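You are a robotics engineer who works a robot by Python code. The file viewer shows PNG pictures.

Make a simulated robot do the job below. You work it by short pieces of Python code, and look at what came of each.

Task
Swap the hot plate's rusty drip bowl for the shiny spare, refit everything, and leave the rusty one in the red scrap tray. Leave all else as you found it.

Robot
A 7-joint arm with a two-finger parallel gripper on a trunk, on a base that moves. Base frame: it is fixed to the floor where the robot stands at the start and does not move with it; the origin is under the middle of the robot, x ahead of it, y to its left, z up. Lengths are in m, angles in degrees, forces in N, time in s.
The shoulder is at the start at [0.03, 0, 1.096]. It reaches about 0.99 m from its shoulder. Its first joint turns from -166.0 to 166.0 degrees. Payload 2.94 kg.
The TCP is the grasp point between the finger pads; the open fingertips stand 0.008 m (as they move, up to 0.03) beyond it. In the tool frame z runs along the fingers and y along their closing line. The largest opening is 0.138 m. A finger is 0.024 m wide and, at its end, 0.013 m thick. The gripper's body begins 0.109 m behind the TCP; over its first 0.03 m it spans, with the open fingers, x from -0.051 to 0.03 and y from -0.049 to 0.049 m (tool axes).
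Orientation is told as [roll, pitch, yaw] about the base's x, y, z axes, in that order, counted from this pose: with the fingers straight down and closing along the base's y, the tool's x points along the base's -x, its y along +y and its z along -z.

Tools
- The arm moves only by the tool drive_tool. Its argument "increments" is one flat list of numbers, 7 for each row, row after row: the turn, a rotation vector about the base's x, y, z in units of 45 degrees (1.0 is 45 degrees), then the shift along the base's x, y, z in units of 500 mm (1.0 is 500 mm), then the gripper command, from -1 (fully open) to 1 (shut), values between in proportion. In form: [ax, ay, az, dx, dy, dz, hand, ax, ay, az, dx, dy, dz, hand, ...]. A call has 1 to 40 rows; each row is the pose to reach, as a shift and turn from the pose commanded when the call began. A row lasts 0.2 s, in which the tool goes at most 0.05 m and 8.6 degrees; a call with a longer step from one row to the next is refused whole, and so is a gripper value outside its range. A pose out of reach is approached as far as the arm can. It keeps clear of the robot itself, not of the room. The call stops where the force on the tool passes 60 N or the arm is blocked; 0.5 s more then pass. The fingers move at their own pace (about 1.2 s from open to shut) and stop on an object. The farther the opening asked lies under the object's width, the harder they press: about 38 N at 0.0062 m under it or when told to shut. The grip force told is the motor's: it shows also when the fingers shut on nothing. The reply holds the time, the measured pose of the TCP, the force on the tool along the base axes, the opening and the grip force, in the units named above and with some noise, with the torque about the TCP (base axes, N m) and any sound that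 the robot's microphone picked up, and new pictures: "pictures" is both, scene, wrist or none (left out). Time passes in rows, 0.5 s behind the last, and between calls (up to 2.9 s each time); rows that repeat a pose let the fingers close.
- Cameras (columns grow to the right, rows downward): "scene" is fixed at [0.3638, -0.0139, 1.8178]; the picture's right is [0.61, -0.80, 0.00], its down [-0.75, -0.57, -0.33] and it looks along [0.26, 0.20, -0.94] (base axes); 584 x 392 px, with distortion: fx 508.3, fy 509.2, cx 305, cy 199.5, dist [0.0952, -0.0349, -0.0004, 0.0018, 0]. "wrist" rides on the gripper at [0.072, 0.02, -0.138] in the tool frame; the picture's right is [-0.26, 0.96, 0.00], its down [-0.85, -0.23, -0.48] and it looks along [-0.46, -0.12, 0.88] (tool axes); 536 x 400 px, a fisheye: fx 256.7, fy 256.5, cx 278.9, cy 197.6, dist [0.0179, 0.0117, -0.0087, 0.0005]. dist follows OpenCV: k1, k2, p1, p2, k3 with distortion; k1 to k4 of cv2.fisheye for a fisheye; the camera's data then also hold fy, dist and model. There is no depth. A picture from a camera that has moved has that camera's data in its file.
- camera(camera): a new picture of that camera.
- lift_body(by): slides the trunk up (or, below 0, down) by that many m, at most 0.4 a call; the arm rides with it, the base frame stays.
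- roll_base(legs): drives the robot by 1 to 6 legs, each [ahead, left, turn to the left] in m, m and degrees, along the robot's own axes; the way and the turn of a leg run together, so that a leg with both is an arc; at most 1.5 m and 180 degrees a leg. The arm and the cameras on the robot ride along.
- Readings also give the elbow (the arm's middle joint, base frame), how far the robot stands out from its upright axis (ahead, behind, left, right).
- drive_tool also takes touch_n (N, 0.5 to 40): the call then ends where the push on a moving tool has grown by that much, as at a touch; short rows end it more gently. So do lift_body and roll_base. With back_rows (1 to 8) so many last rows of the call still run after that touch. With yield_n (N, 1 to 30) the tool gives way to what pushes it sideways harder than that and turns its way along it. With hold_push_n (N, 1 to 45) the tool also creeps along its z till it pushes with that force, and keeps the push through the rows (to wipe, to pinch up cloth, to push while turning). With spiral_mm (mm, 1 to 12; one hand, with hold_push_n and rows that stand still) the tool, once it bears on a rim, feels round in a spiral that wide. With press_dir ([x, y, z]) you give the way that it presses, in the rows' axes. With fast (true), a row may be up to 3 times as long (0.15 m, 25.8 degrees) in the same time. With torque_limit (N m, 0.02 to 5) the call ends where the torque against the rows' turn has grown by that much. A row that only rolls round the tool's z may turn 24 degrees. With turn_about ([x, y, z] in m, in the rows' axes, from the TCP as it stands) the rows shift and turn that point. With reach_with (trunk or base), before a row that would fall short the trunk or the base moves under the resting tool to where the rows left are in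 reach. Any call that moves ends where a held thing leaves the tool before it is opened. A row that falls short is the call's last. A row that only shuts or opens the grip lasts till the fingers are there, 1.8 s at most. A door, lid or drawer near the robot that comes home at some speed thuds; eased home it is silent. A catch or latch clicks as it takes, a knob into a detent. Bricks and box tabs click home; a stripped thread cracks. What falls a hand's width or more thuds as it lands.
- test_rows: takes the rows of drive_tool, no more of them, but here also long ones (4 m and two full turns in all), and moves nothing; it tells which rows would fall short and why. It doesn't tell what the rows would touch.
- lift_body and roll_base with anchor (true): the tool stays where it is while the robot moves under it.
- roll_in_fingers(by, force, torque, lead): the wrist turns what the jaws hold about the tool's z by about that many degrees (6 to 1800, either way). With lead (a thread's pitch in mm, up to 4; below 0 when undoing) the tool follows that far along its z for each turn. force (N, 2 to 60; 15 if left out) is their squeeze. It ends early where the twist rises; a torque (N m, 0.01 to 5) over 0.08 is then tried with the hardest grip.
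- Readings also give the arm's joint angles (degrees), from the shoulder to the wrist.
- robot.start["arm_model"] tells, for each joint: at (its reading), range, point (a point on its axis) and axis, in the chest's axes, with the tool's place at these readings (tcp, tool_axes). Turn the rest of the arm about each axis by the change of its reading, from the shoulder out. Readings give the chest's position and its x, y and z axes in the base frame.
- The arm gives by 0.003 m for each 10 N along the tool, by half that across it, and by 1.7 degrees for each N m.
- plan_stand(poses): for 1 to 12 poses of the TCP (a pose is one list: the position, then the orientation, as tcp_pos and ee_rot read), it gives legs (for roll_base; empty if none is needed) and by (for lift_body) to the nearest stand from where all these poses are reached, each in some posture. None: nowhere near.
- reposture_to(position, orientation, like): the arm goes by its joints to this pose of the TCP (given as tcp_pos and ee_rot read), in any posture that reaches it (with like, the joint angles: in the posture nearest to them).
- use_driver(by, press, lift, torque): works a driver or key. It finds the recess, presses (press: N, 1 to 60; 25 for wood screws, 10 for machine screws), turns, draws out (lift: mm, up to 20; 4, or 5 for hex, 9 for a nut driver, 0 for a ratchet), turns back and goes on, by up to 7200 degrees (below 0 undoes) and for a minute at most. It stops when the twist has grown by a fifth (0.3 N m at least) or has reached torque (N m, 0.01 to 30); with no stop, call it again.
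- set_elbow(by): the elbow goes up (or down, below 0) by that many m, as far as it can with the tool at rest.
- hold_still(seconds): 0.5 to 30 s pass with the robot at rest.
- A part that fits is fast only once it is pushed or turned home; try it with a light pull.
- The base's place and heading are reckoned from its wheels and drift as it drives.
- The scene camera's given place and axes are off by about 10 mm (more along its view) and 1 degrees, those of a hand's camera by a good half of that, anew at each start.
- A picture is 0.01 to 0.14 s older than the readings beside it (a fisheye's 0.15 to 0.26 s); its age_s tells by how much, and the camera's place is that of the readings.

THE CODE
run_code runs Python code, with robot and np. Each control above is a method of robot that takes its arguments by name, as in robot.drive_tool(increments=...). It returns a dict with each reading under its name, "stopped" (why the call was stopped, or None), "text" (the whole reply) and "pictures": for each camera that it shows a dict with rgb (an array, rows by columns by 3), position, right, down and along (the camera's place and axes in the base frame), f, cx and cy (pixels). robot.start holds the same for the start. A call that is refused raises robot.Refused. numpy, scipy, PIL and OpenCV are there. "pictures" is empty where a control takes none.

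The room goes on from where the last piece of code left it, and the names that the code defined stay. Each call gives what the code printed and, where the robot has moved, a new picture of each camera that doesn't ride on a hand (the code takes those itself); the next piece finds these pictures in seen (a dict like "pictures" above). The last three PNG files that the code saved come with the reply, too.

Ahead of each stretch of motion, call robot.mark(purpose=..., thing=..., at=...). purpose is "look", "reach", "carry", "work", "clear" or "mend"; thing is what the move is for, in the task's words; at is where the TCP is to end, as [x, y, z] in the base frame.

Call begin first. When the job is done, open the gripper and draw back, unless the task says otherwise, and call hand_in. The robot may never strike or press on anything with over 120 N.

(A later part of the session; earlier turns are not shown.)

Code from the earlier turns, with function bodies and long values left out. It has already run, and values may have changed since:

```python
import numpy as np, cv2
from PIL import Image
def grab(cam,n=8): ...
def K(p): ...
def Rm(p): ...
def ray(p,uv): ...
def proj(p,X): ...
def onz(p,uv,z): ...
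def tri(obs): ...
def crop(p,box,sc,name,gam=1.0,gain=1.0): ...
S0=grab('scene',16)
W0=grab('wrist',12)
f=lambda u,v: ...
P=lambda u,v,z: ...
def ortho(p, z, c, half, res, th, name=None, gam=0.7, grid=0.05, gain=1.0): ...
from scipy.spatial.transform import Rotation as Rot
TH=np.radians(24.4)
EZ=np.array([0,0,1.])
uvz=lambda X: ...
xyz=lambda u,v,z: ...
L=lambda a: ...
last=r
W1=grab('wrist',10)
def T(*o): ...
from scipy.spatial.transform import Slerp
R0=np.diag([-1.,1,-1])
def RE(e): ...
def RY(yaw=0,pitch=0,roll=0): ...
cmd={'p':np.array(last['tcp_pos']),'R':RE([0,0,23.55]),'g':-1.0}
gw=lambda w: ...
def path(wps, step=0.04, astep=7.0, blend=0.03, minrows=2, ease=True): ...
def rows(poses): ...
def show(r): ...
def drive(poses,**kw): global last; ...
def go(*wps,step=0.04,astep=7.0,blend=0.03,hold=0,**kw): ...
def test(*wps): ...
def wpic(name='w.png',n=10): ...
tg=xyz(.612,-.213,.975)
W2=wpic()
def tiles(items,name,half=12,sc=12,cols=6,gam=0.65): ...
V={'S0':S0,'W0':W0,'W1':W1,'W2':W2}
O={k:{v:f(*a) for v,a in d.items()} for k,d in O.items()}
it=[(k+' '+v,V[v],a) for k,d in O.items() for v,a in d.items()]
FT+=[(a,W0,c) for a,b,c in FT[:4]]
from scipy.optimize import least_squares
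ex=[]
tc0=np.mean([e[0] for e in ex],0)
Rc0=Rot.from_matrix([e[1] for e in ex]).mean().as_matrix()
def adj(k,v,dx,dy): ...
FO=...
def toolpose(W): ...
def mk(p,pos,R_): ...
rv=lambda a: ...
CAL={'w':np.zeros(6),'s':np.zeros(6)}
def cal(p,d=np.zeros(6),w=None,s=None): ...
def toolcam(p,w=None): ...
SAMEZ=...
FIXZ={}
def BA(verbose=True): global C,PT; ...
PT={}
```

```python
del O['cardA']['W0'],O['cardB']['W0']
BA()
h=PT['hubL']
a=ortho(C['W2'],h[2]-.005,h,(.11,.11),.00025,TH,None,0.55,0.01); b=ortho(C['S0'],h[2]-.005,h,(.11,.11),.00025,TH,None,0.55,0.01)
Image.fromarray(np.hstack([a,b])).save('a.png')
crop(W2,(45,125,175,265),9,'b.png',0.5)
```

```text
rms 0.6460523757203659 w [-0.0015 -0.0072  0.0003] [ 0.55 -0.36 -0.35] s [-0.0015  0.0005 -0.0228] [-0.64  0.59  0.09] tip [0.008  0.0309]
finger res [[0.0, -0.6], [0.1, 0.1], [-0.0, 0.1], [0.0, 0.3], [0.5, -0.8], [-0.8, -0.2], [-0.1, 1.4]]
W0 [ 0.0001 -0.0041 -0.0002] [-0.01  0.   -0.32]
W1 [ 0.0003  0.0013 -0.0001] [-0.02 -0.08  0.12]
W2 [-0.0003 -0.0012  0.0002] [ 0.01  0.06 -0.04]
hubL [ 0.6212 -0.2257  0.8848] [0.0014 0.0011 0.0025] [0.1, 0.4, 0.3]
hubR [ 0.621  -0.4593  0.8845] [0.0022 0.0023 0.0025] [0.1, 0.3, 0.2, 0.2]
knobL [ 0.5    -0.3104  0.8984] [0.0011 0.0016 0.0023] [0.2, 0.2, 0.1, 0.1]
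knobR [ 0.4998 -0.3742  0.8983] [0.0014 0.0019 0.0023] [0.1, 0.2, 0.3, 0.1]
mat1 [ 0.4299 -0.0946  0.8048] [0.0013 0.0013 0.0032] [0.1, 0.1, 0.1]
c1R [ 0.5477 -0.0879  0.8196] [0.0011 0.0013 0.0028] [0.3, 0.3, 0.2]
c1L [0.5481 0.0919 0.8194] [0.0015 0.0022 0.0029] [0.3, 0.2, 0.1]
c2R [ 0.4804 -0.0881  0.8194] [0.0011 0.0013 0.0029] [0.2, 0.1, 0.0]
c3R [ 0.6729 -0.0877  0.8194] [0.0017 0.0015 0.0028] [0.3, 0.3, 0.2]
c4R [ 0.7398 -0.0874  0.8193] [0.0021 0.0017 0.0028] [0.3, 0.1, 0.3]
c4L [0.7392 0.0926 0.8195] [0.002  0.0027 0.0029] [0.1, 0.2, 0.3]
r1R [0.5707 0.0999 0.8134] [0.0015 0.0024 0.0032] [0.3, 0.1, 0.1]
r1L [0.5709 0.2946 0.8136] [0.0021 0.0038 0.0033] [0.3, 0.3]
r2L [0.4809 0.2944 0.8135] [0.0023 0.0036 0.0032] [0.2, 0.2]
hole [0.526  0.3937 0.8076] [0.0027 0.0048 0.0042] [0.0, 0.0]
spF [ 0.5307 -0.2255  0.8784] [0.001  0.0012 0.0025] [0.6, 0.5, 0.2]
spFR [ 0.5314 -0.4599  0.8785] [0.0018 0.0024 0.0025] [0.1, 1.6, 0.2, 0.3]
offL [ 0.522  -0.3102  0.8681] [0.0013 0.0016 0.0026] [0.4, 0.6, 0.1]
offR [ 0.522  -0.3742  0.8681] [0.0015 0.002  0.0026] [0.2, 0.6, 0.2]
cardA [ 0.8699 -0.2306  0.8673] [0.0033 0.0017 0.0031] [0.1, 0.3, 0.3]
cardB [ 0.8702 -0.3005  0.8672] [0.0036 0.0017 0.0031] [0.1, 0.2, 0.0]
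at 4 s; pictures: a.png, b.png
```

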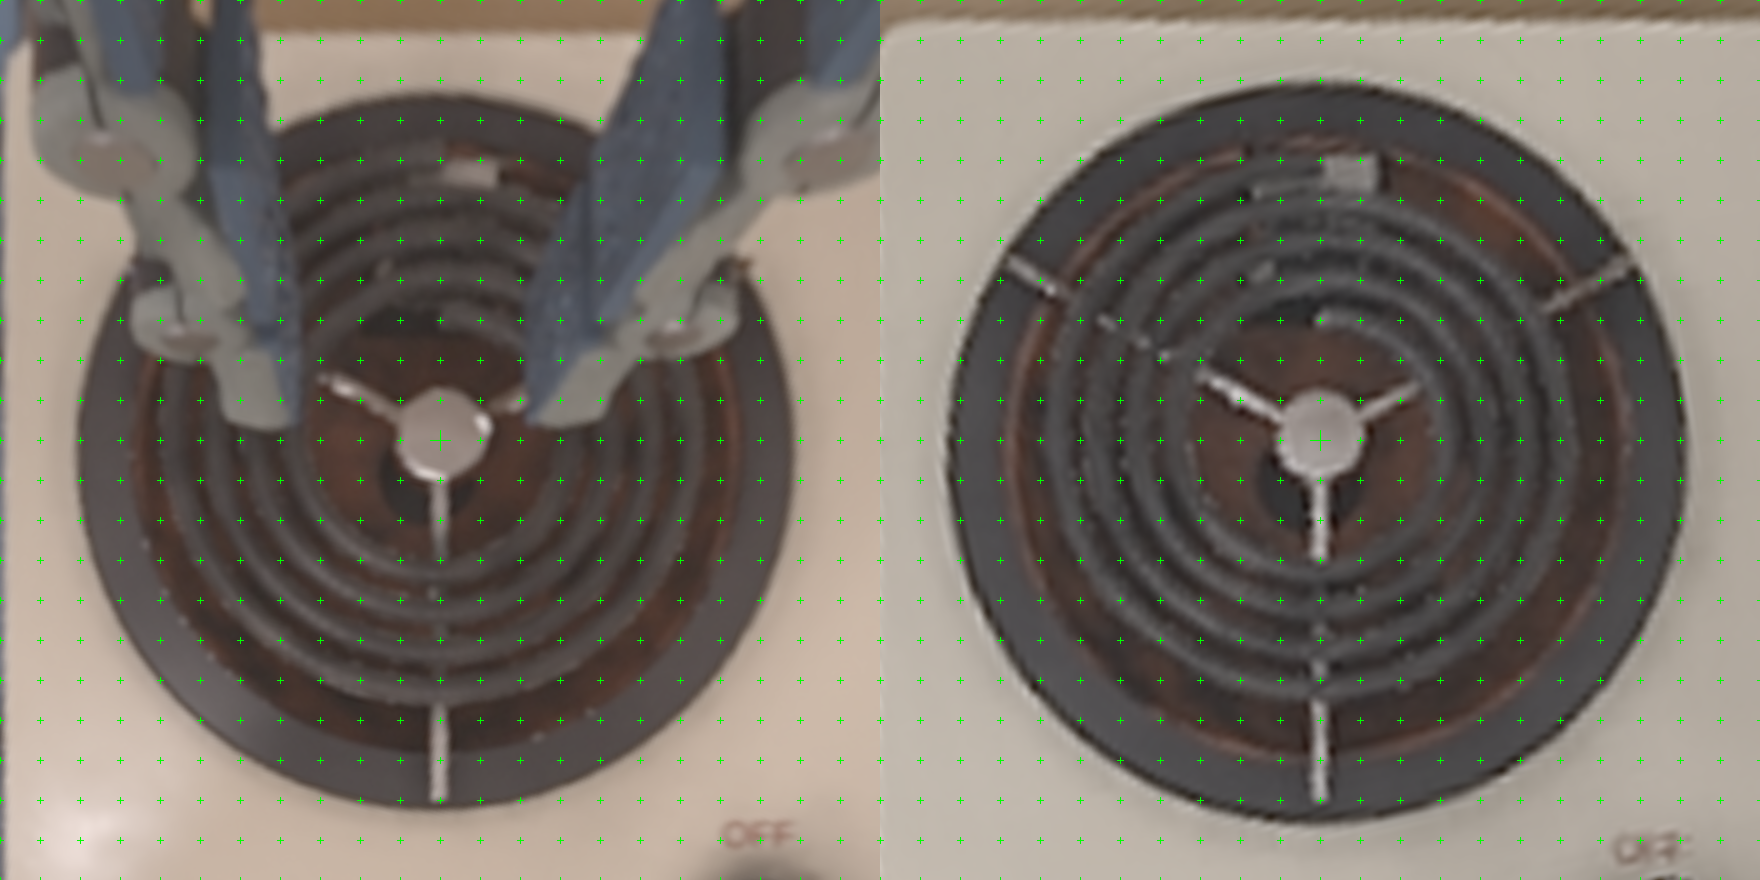

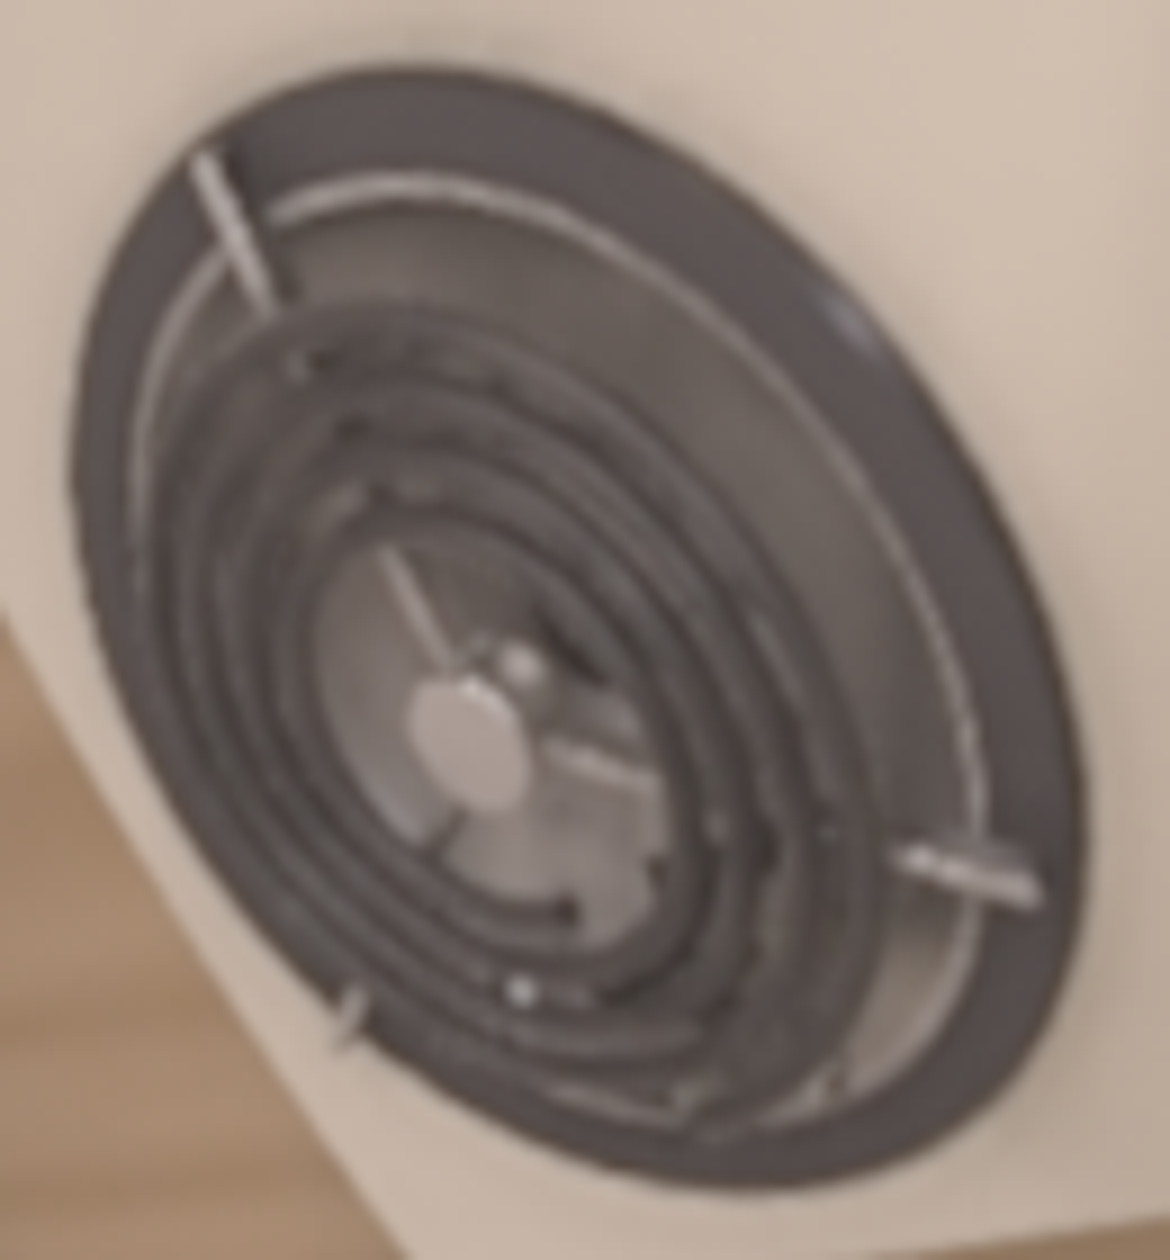

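```python
print(uvz(C['W2']['tool'][0]),uvz(toolpose(W2)[0]),uvz(cmd['p']))
robot.mark(purpose='reach',thing="hot plate's left coil",at=L(xyz(.621,-.225,.909)))
go((xyz(.6195,-.2245,.925),RY(0),gw(0.029)))
W3=wpic(); c=cal(W3); print(uvz(c['tool'][0]))
ortho(c,h[2],h,(.06,.06),.00012,TH,'a.png',0.55,0.01);
```

```text
[ 0.6143 -0.2131  0.9751] [ 0.615  -0.2121  0.9749] [ 0.612 -0.213  0.975]
t 5.7 uvz [ 0.6188 -0.2253  0.9239] rot [-0.2  0.2  0.2] F [-0.8 -0.2  0.5] T [0.01 0.   0.01] w 0.0307 gf 0.1 stop None
   > joints allow a turn about the tool's z of: [240.0, -170.0]
[ 0.6201 -0.2251  0.9252]
at 6 s; pictures: scene, w.png, a.png
```

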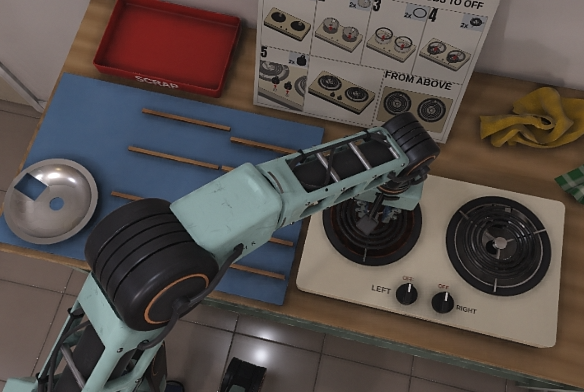

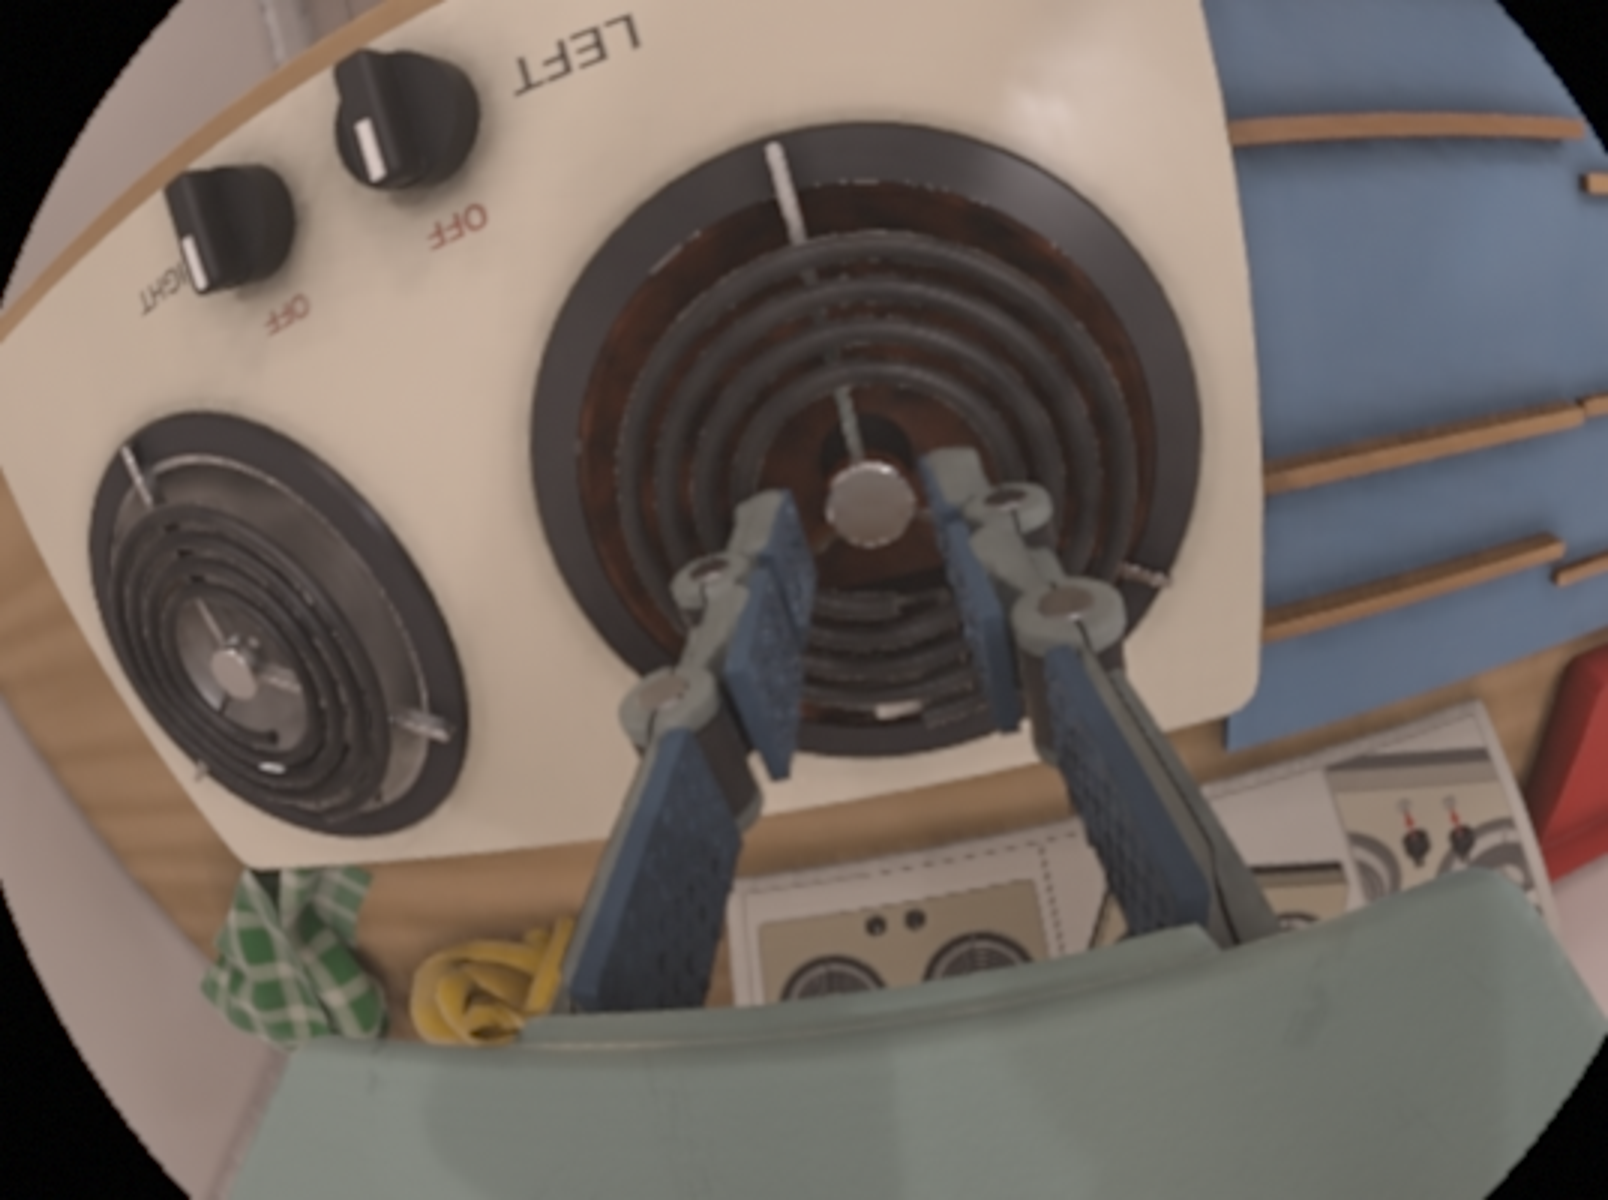

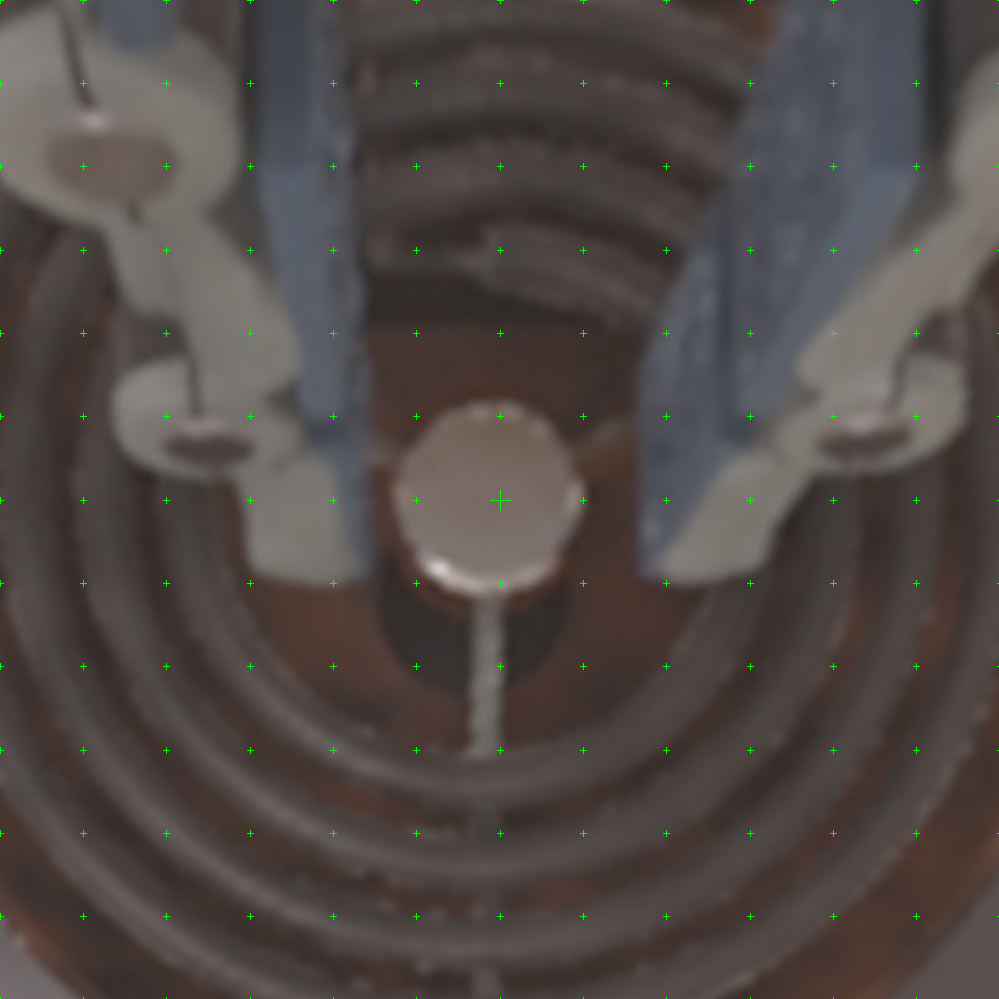

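```python
V['W3']=W3
for k,a in {'hubL':(870,504),'hubR':(234,674),'knobL':(370,149),'knobR':(194,263),'offL':(457,226),'offR':(286,313),'spF':(772,142),'c1L':(1584,128),'c4L':(1564,548)}.items(): O[k]['W3']=f(*a)
BA(False); print({k:uvz(PT[k]) for k in ('hubL','hubR','spF','offL','c1R','c1L','r1R','mat1')})
hr=PT['hubR']; h=PT['hubL']
ims=[ortho(C[v],hr[2]-.003,hr,(.1,.1),.00035,TH,None,0.5,0.02) for v in ('S0','W0','W3')]
ims2=[ortho(C[v],h[2]-.003,h,(.05,.05),.000175,TH,None,0.5,0.01) for v in ('S0','W1','W2')]
Image.fromarray(np.vstack([np.hstack(ims),np.hstack(ims2)])).save('a.png')
```

```text
rms 0.6506227884387815 w [-0.0014 -0.0073  0.0002] [ 0.53 -0.36 -0.37] s [-0.0012  0.0009 -0.0257] [-0.63  0.57  0.17] tip [0.008  0.0309]
finger res [[0.0, -0.6], [0.1, 0.1], [-0.0, 0.1], [0.0, 0.3], [0.5, -0.8], [-0.8, -0.2], [-0.1, 1.4]]
W0 [ 0.0011 -0.0027 -0.0002] [-0.01  0.   -0.26]
W1 [ 0.0003  0.0014 -0.0001] [-0.03 -0.09  0.18]
W2 [-0.0006 -0.0005  0.0005] [-0.01  0.06  0.01]
W3 [ 0.0002 -0.0004 -0.0002] [ 0.03  0.   -0.09]
{'hubL': array([ 0.6207, -0.2247,  0.886 ]), 'hubR': array([ 0.6212, -0.4574,  0.8857]), 'spF': array([ 0.5308, -0.2247,  0.8799]), 'offL': array([ 0.5222, -0.3088,  0.8701]), 'c1R': array([ 0.5474, -0.0877,  0.8213]), 'c1L': array([0.5474, 0.0913, 0.8211]), 'r1R': array([0.5701, 0.0993, 0.8153]), 'mat1': array([ 0.4302, -0.0945,  0.8066])}
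at 6 s; pictures: a.png
```

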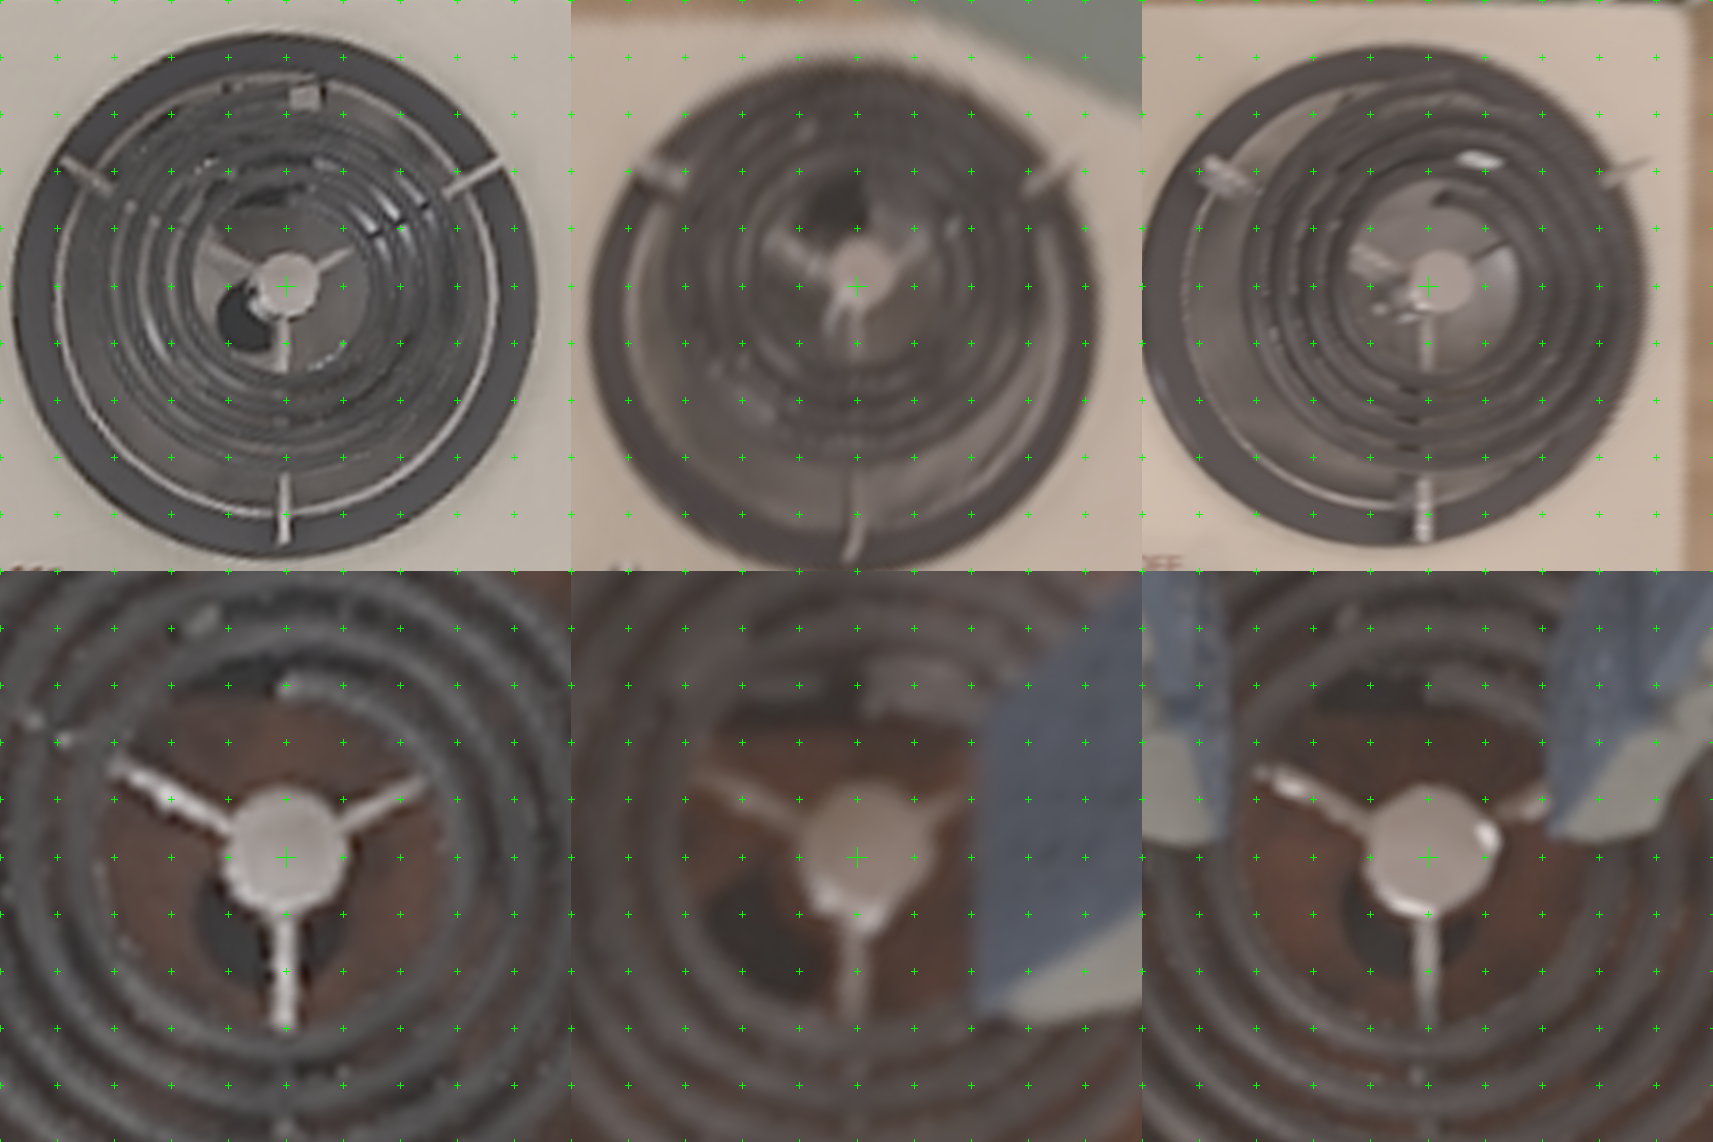

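```python
ims=[ortho(C[v],h[2]-.003,h+0.045*RY(30).apply([0,1,0]),(.07,.025),.0001,TH+np.radians(30),None,0.5,0.005) for v in ('S0','W1','W2')]
Image.fromarray(np.vstack(ims)).save('a.png')
```

```text
at 6 s; pictures: a.png
```

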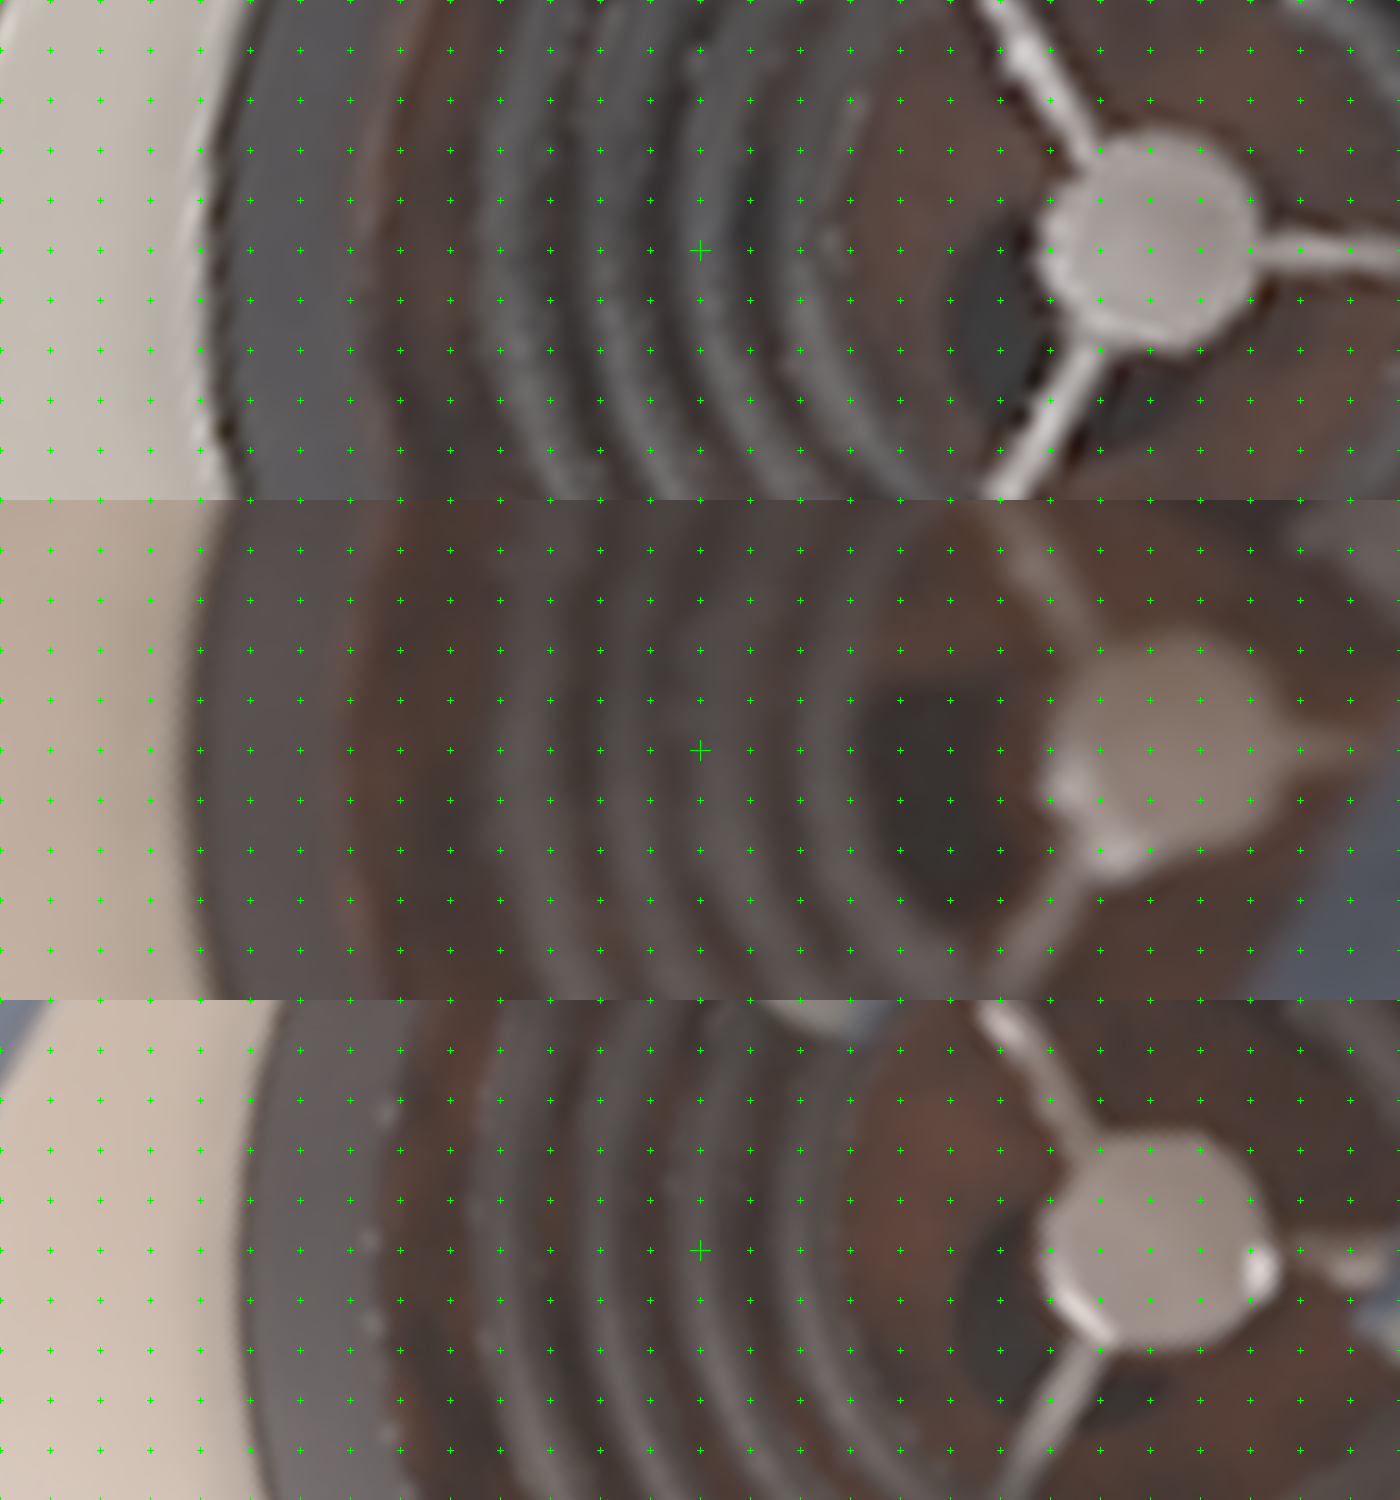

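```python
HUB=xyz(.6207,-.2245,0)
G_coil=HUB+RY(30).apply([.0015,.0483,0])
print(uvz(G_coil))
robot.mark(purpose='reach',thing="hot plate's left coil",at=L(G_coil+.907*EZ))
go((G_coil+.921*EZ,RY(30),gw(0.044)))
W4=wpic(); c=cal(W4); print(uvz(c['tool'][0]))
TIP=0.0303
def foot(c,z,w,half=(.07,.04),res=.0001,name='a.png',gam=.5):
    t,Rt=c['tool']; th=np.arctan2(-Rt[0,1],Rt[1,1]); ctr=t+Rt[:,2]*TIP
    o=ortho(c,z,ctr,half,res,th,None,gam,0.005); ny,nx=o.shape[:2]
    for s in (-1,1):
        cv2.rectangle(o,(int(nx/2+s*w/2/res),int(ny/2-.012/res)),(int(nx/2+s*(w/2+.0133)/res),int(ny/2+.012/res)),(255,255,0),1)
    Image.fromarray(o).save(name)
foot(c,h[2]-.003,last['width'])
```

```text
[ 0.5978 -0.1819  0.    ]
t 7.6 uvz [ 0.5974 -0.1818  0.9192] rot [-0.2 -0.1 30.1] F [-0.1  0.2  0.4] T [ 0.01  0.02 -0.03] w 0.0436 gf 0.0 stop None
   > joints allow a turn about the tool's z of: [280.0, -150.0]
[ 0.5979 -0.1815  0.9215]
at 8 s; pictures: scene, w.png, a.png
```

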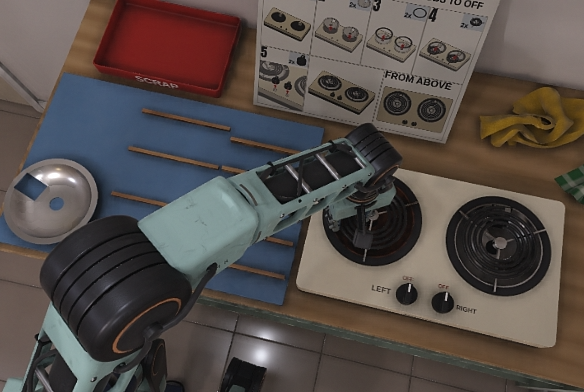

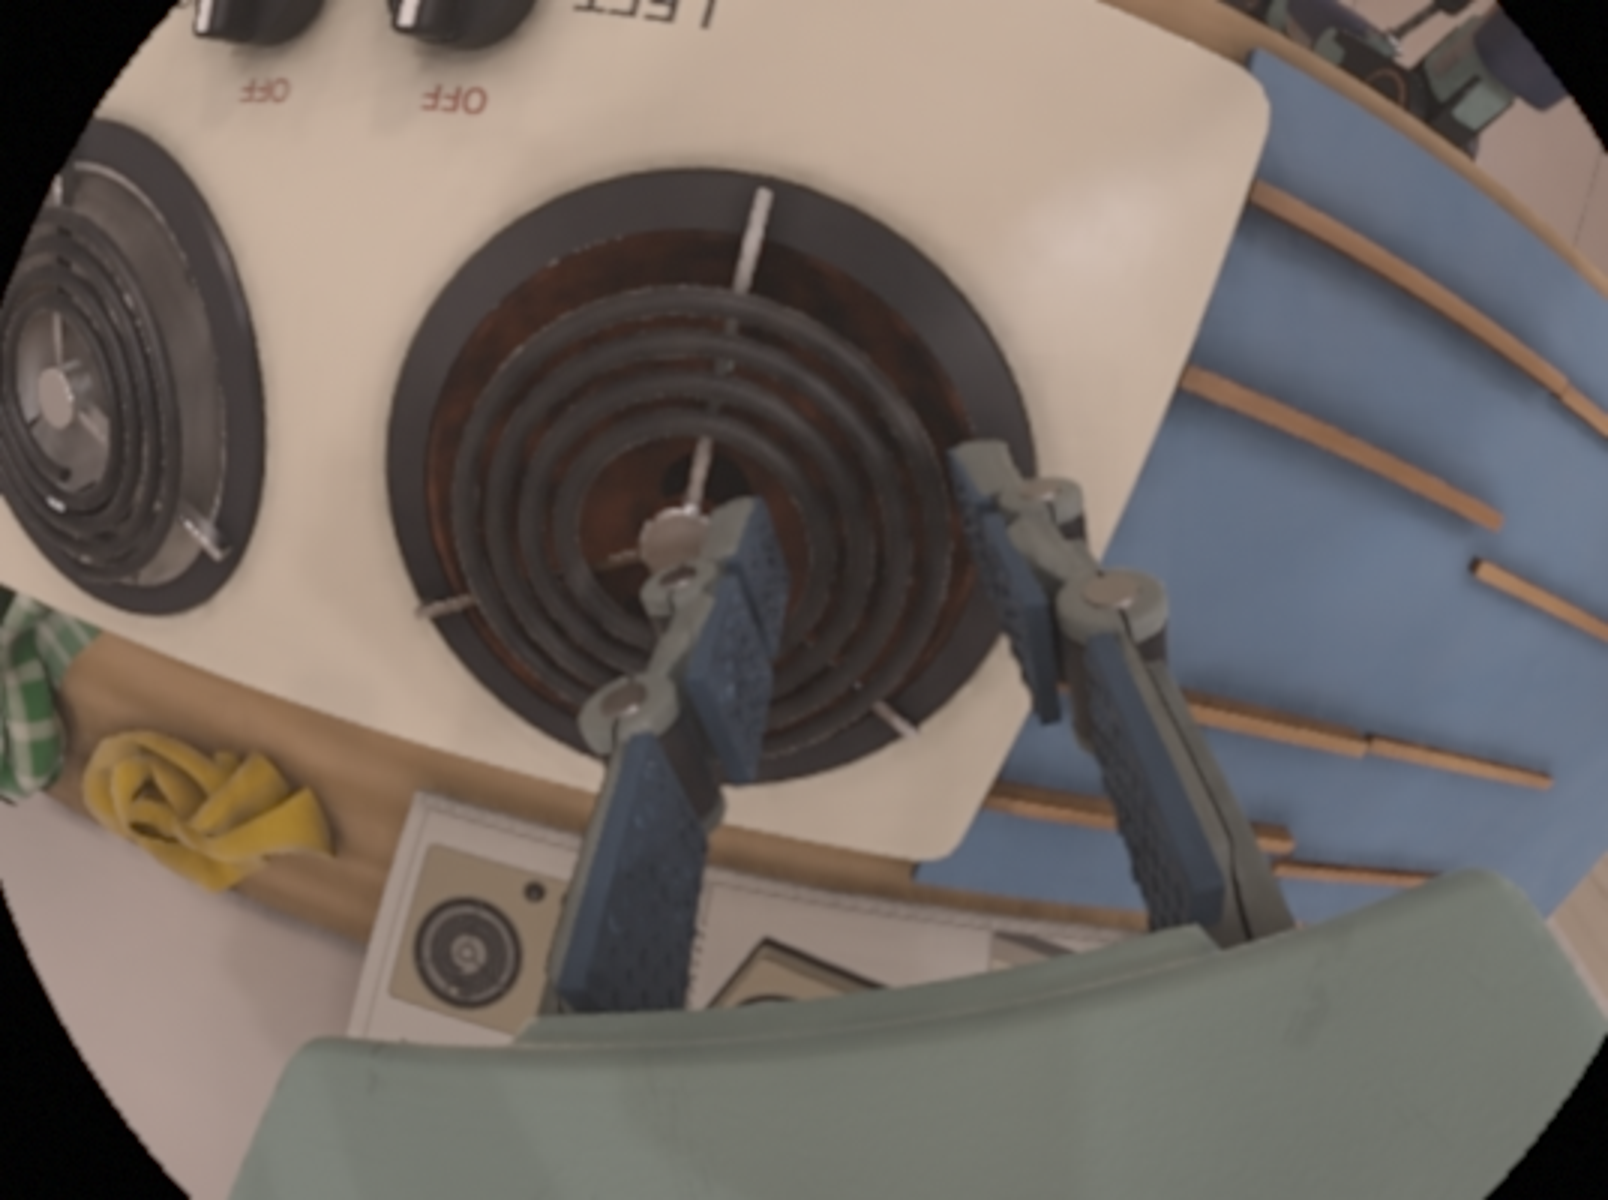

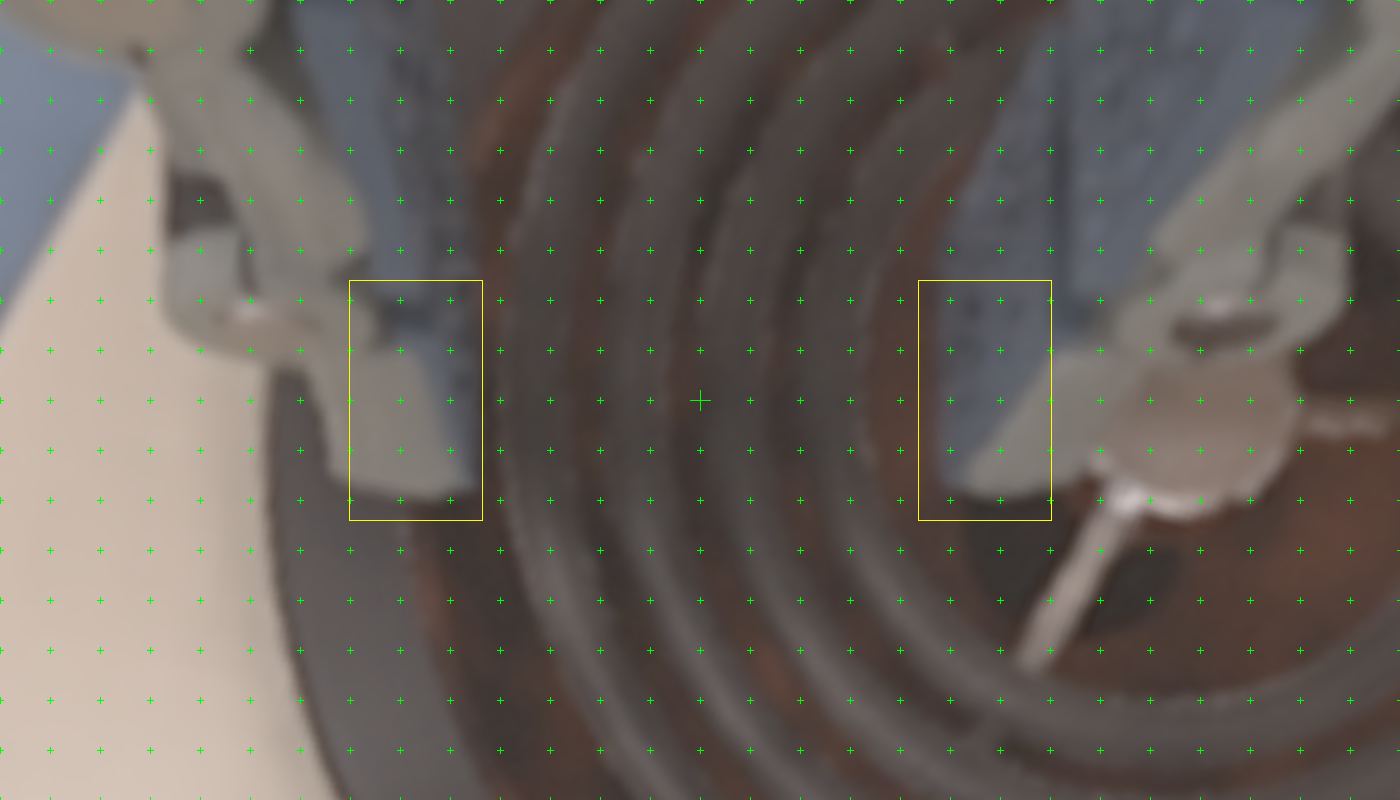

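```python
r=go((G_coil+.907*EZ,None,None),touch_n=4)
if not r['stopped']:
    W5=wpic(None)
    drive([(cmd['p'],cmd['R'],gw(0.028))])
    W6=wpic()
    foot(cal(W6),h[2]-.003,last['width'])
```

```text
t 8.7 uvz [ 0.5975 -0.1824  0.9187] rot [-0.2 -0.1 30. ] F [ 0.6 -0.2  0.3] T [-0.02 -0.04 -0.01] w 0.0436 gf 0.1 stop stopped in row 3: the force on the tool changed by as much as was asked; the commanded pose now lies on the row's line, as far along as the tool got
   > joints allow a turn about the tool's z of: [280.0, -150.0]
   > heard: pop
   > stopped in row 3: the force on the tool changed by as much as was asked; the commanded pose now lies on the row's line, as far along as the tool got
at 9 s; pictures: scene
```

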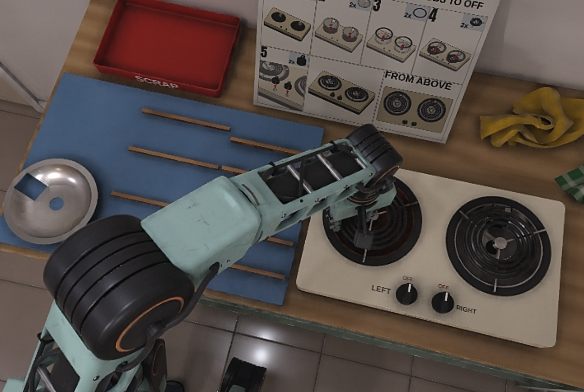

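```python
print(last['text'])
W5=wpic(); c5=cal(W5); print(uvz(c5['tool'][0]))
foot(c5,h[2]-.003,last['width'])
a=ortho(cal(W4),h[2]-.005,h,(.11,.11),.00025,TH,None,0.5,0.01); b=ortho(c5,h[2]-.005,h,(.11,.11),.00025,TH,None,0.5,0.01)
Image.fromarray(np.hstack([a,b])).save('b.png')
```

```text
time_s: 8.7
tcp_pos: [0.6195, 0.0807, 0.9187]
ee_rot: [-0.2, -0.1, 54.4]
wrist_force: [0.6, 0.1, 0.3]
wrist_torque: [0.0, -0.04, -0.01]
width: 0.0436
grasp_force: 0.1
joint angles: [26.2, 36.1, -9.8, 90.4, 7.1, 53.9, -69.2]
elbow: [0.3242, 0.1518, 1.3679]
joints allow a turn about the tool's z of: [280.0, -150.0]
trunk travel left (down, up): [-0.317, 0.137]
robot x, y, heading: [0.0586, 0.1592, 23.4]
stands out: [0.535, 0.283, 0.283, 0.352]
chest position: [0.0584, 0.1593, 1.0965]
chest axes: [[0.9165, 0.4001, 0.0], [-0.4001, 0.9165, 0.0], [0.0, 0.0, 1.0]]
heard: pop
stopped in row 3: the force on the tool changed by as much as was asked; the commanded pose now lies on the row's line, as far along as the tool got
[ 0.5987 -0.1833  0.917 ]
at 9 s; pictures: w.png, a.png, b.png
```

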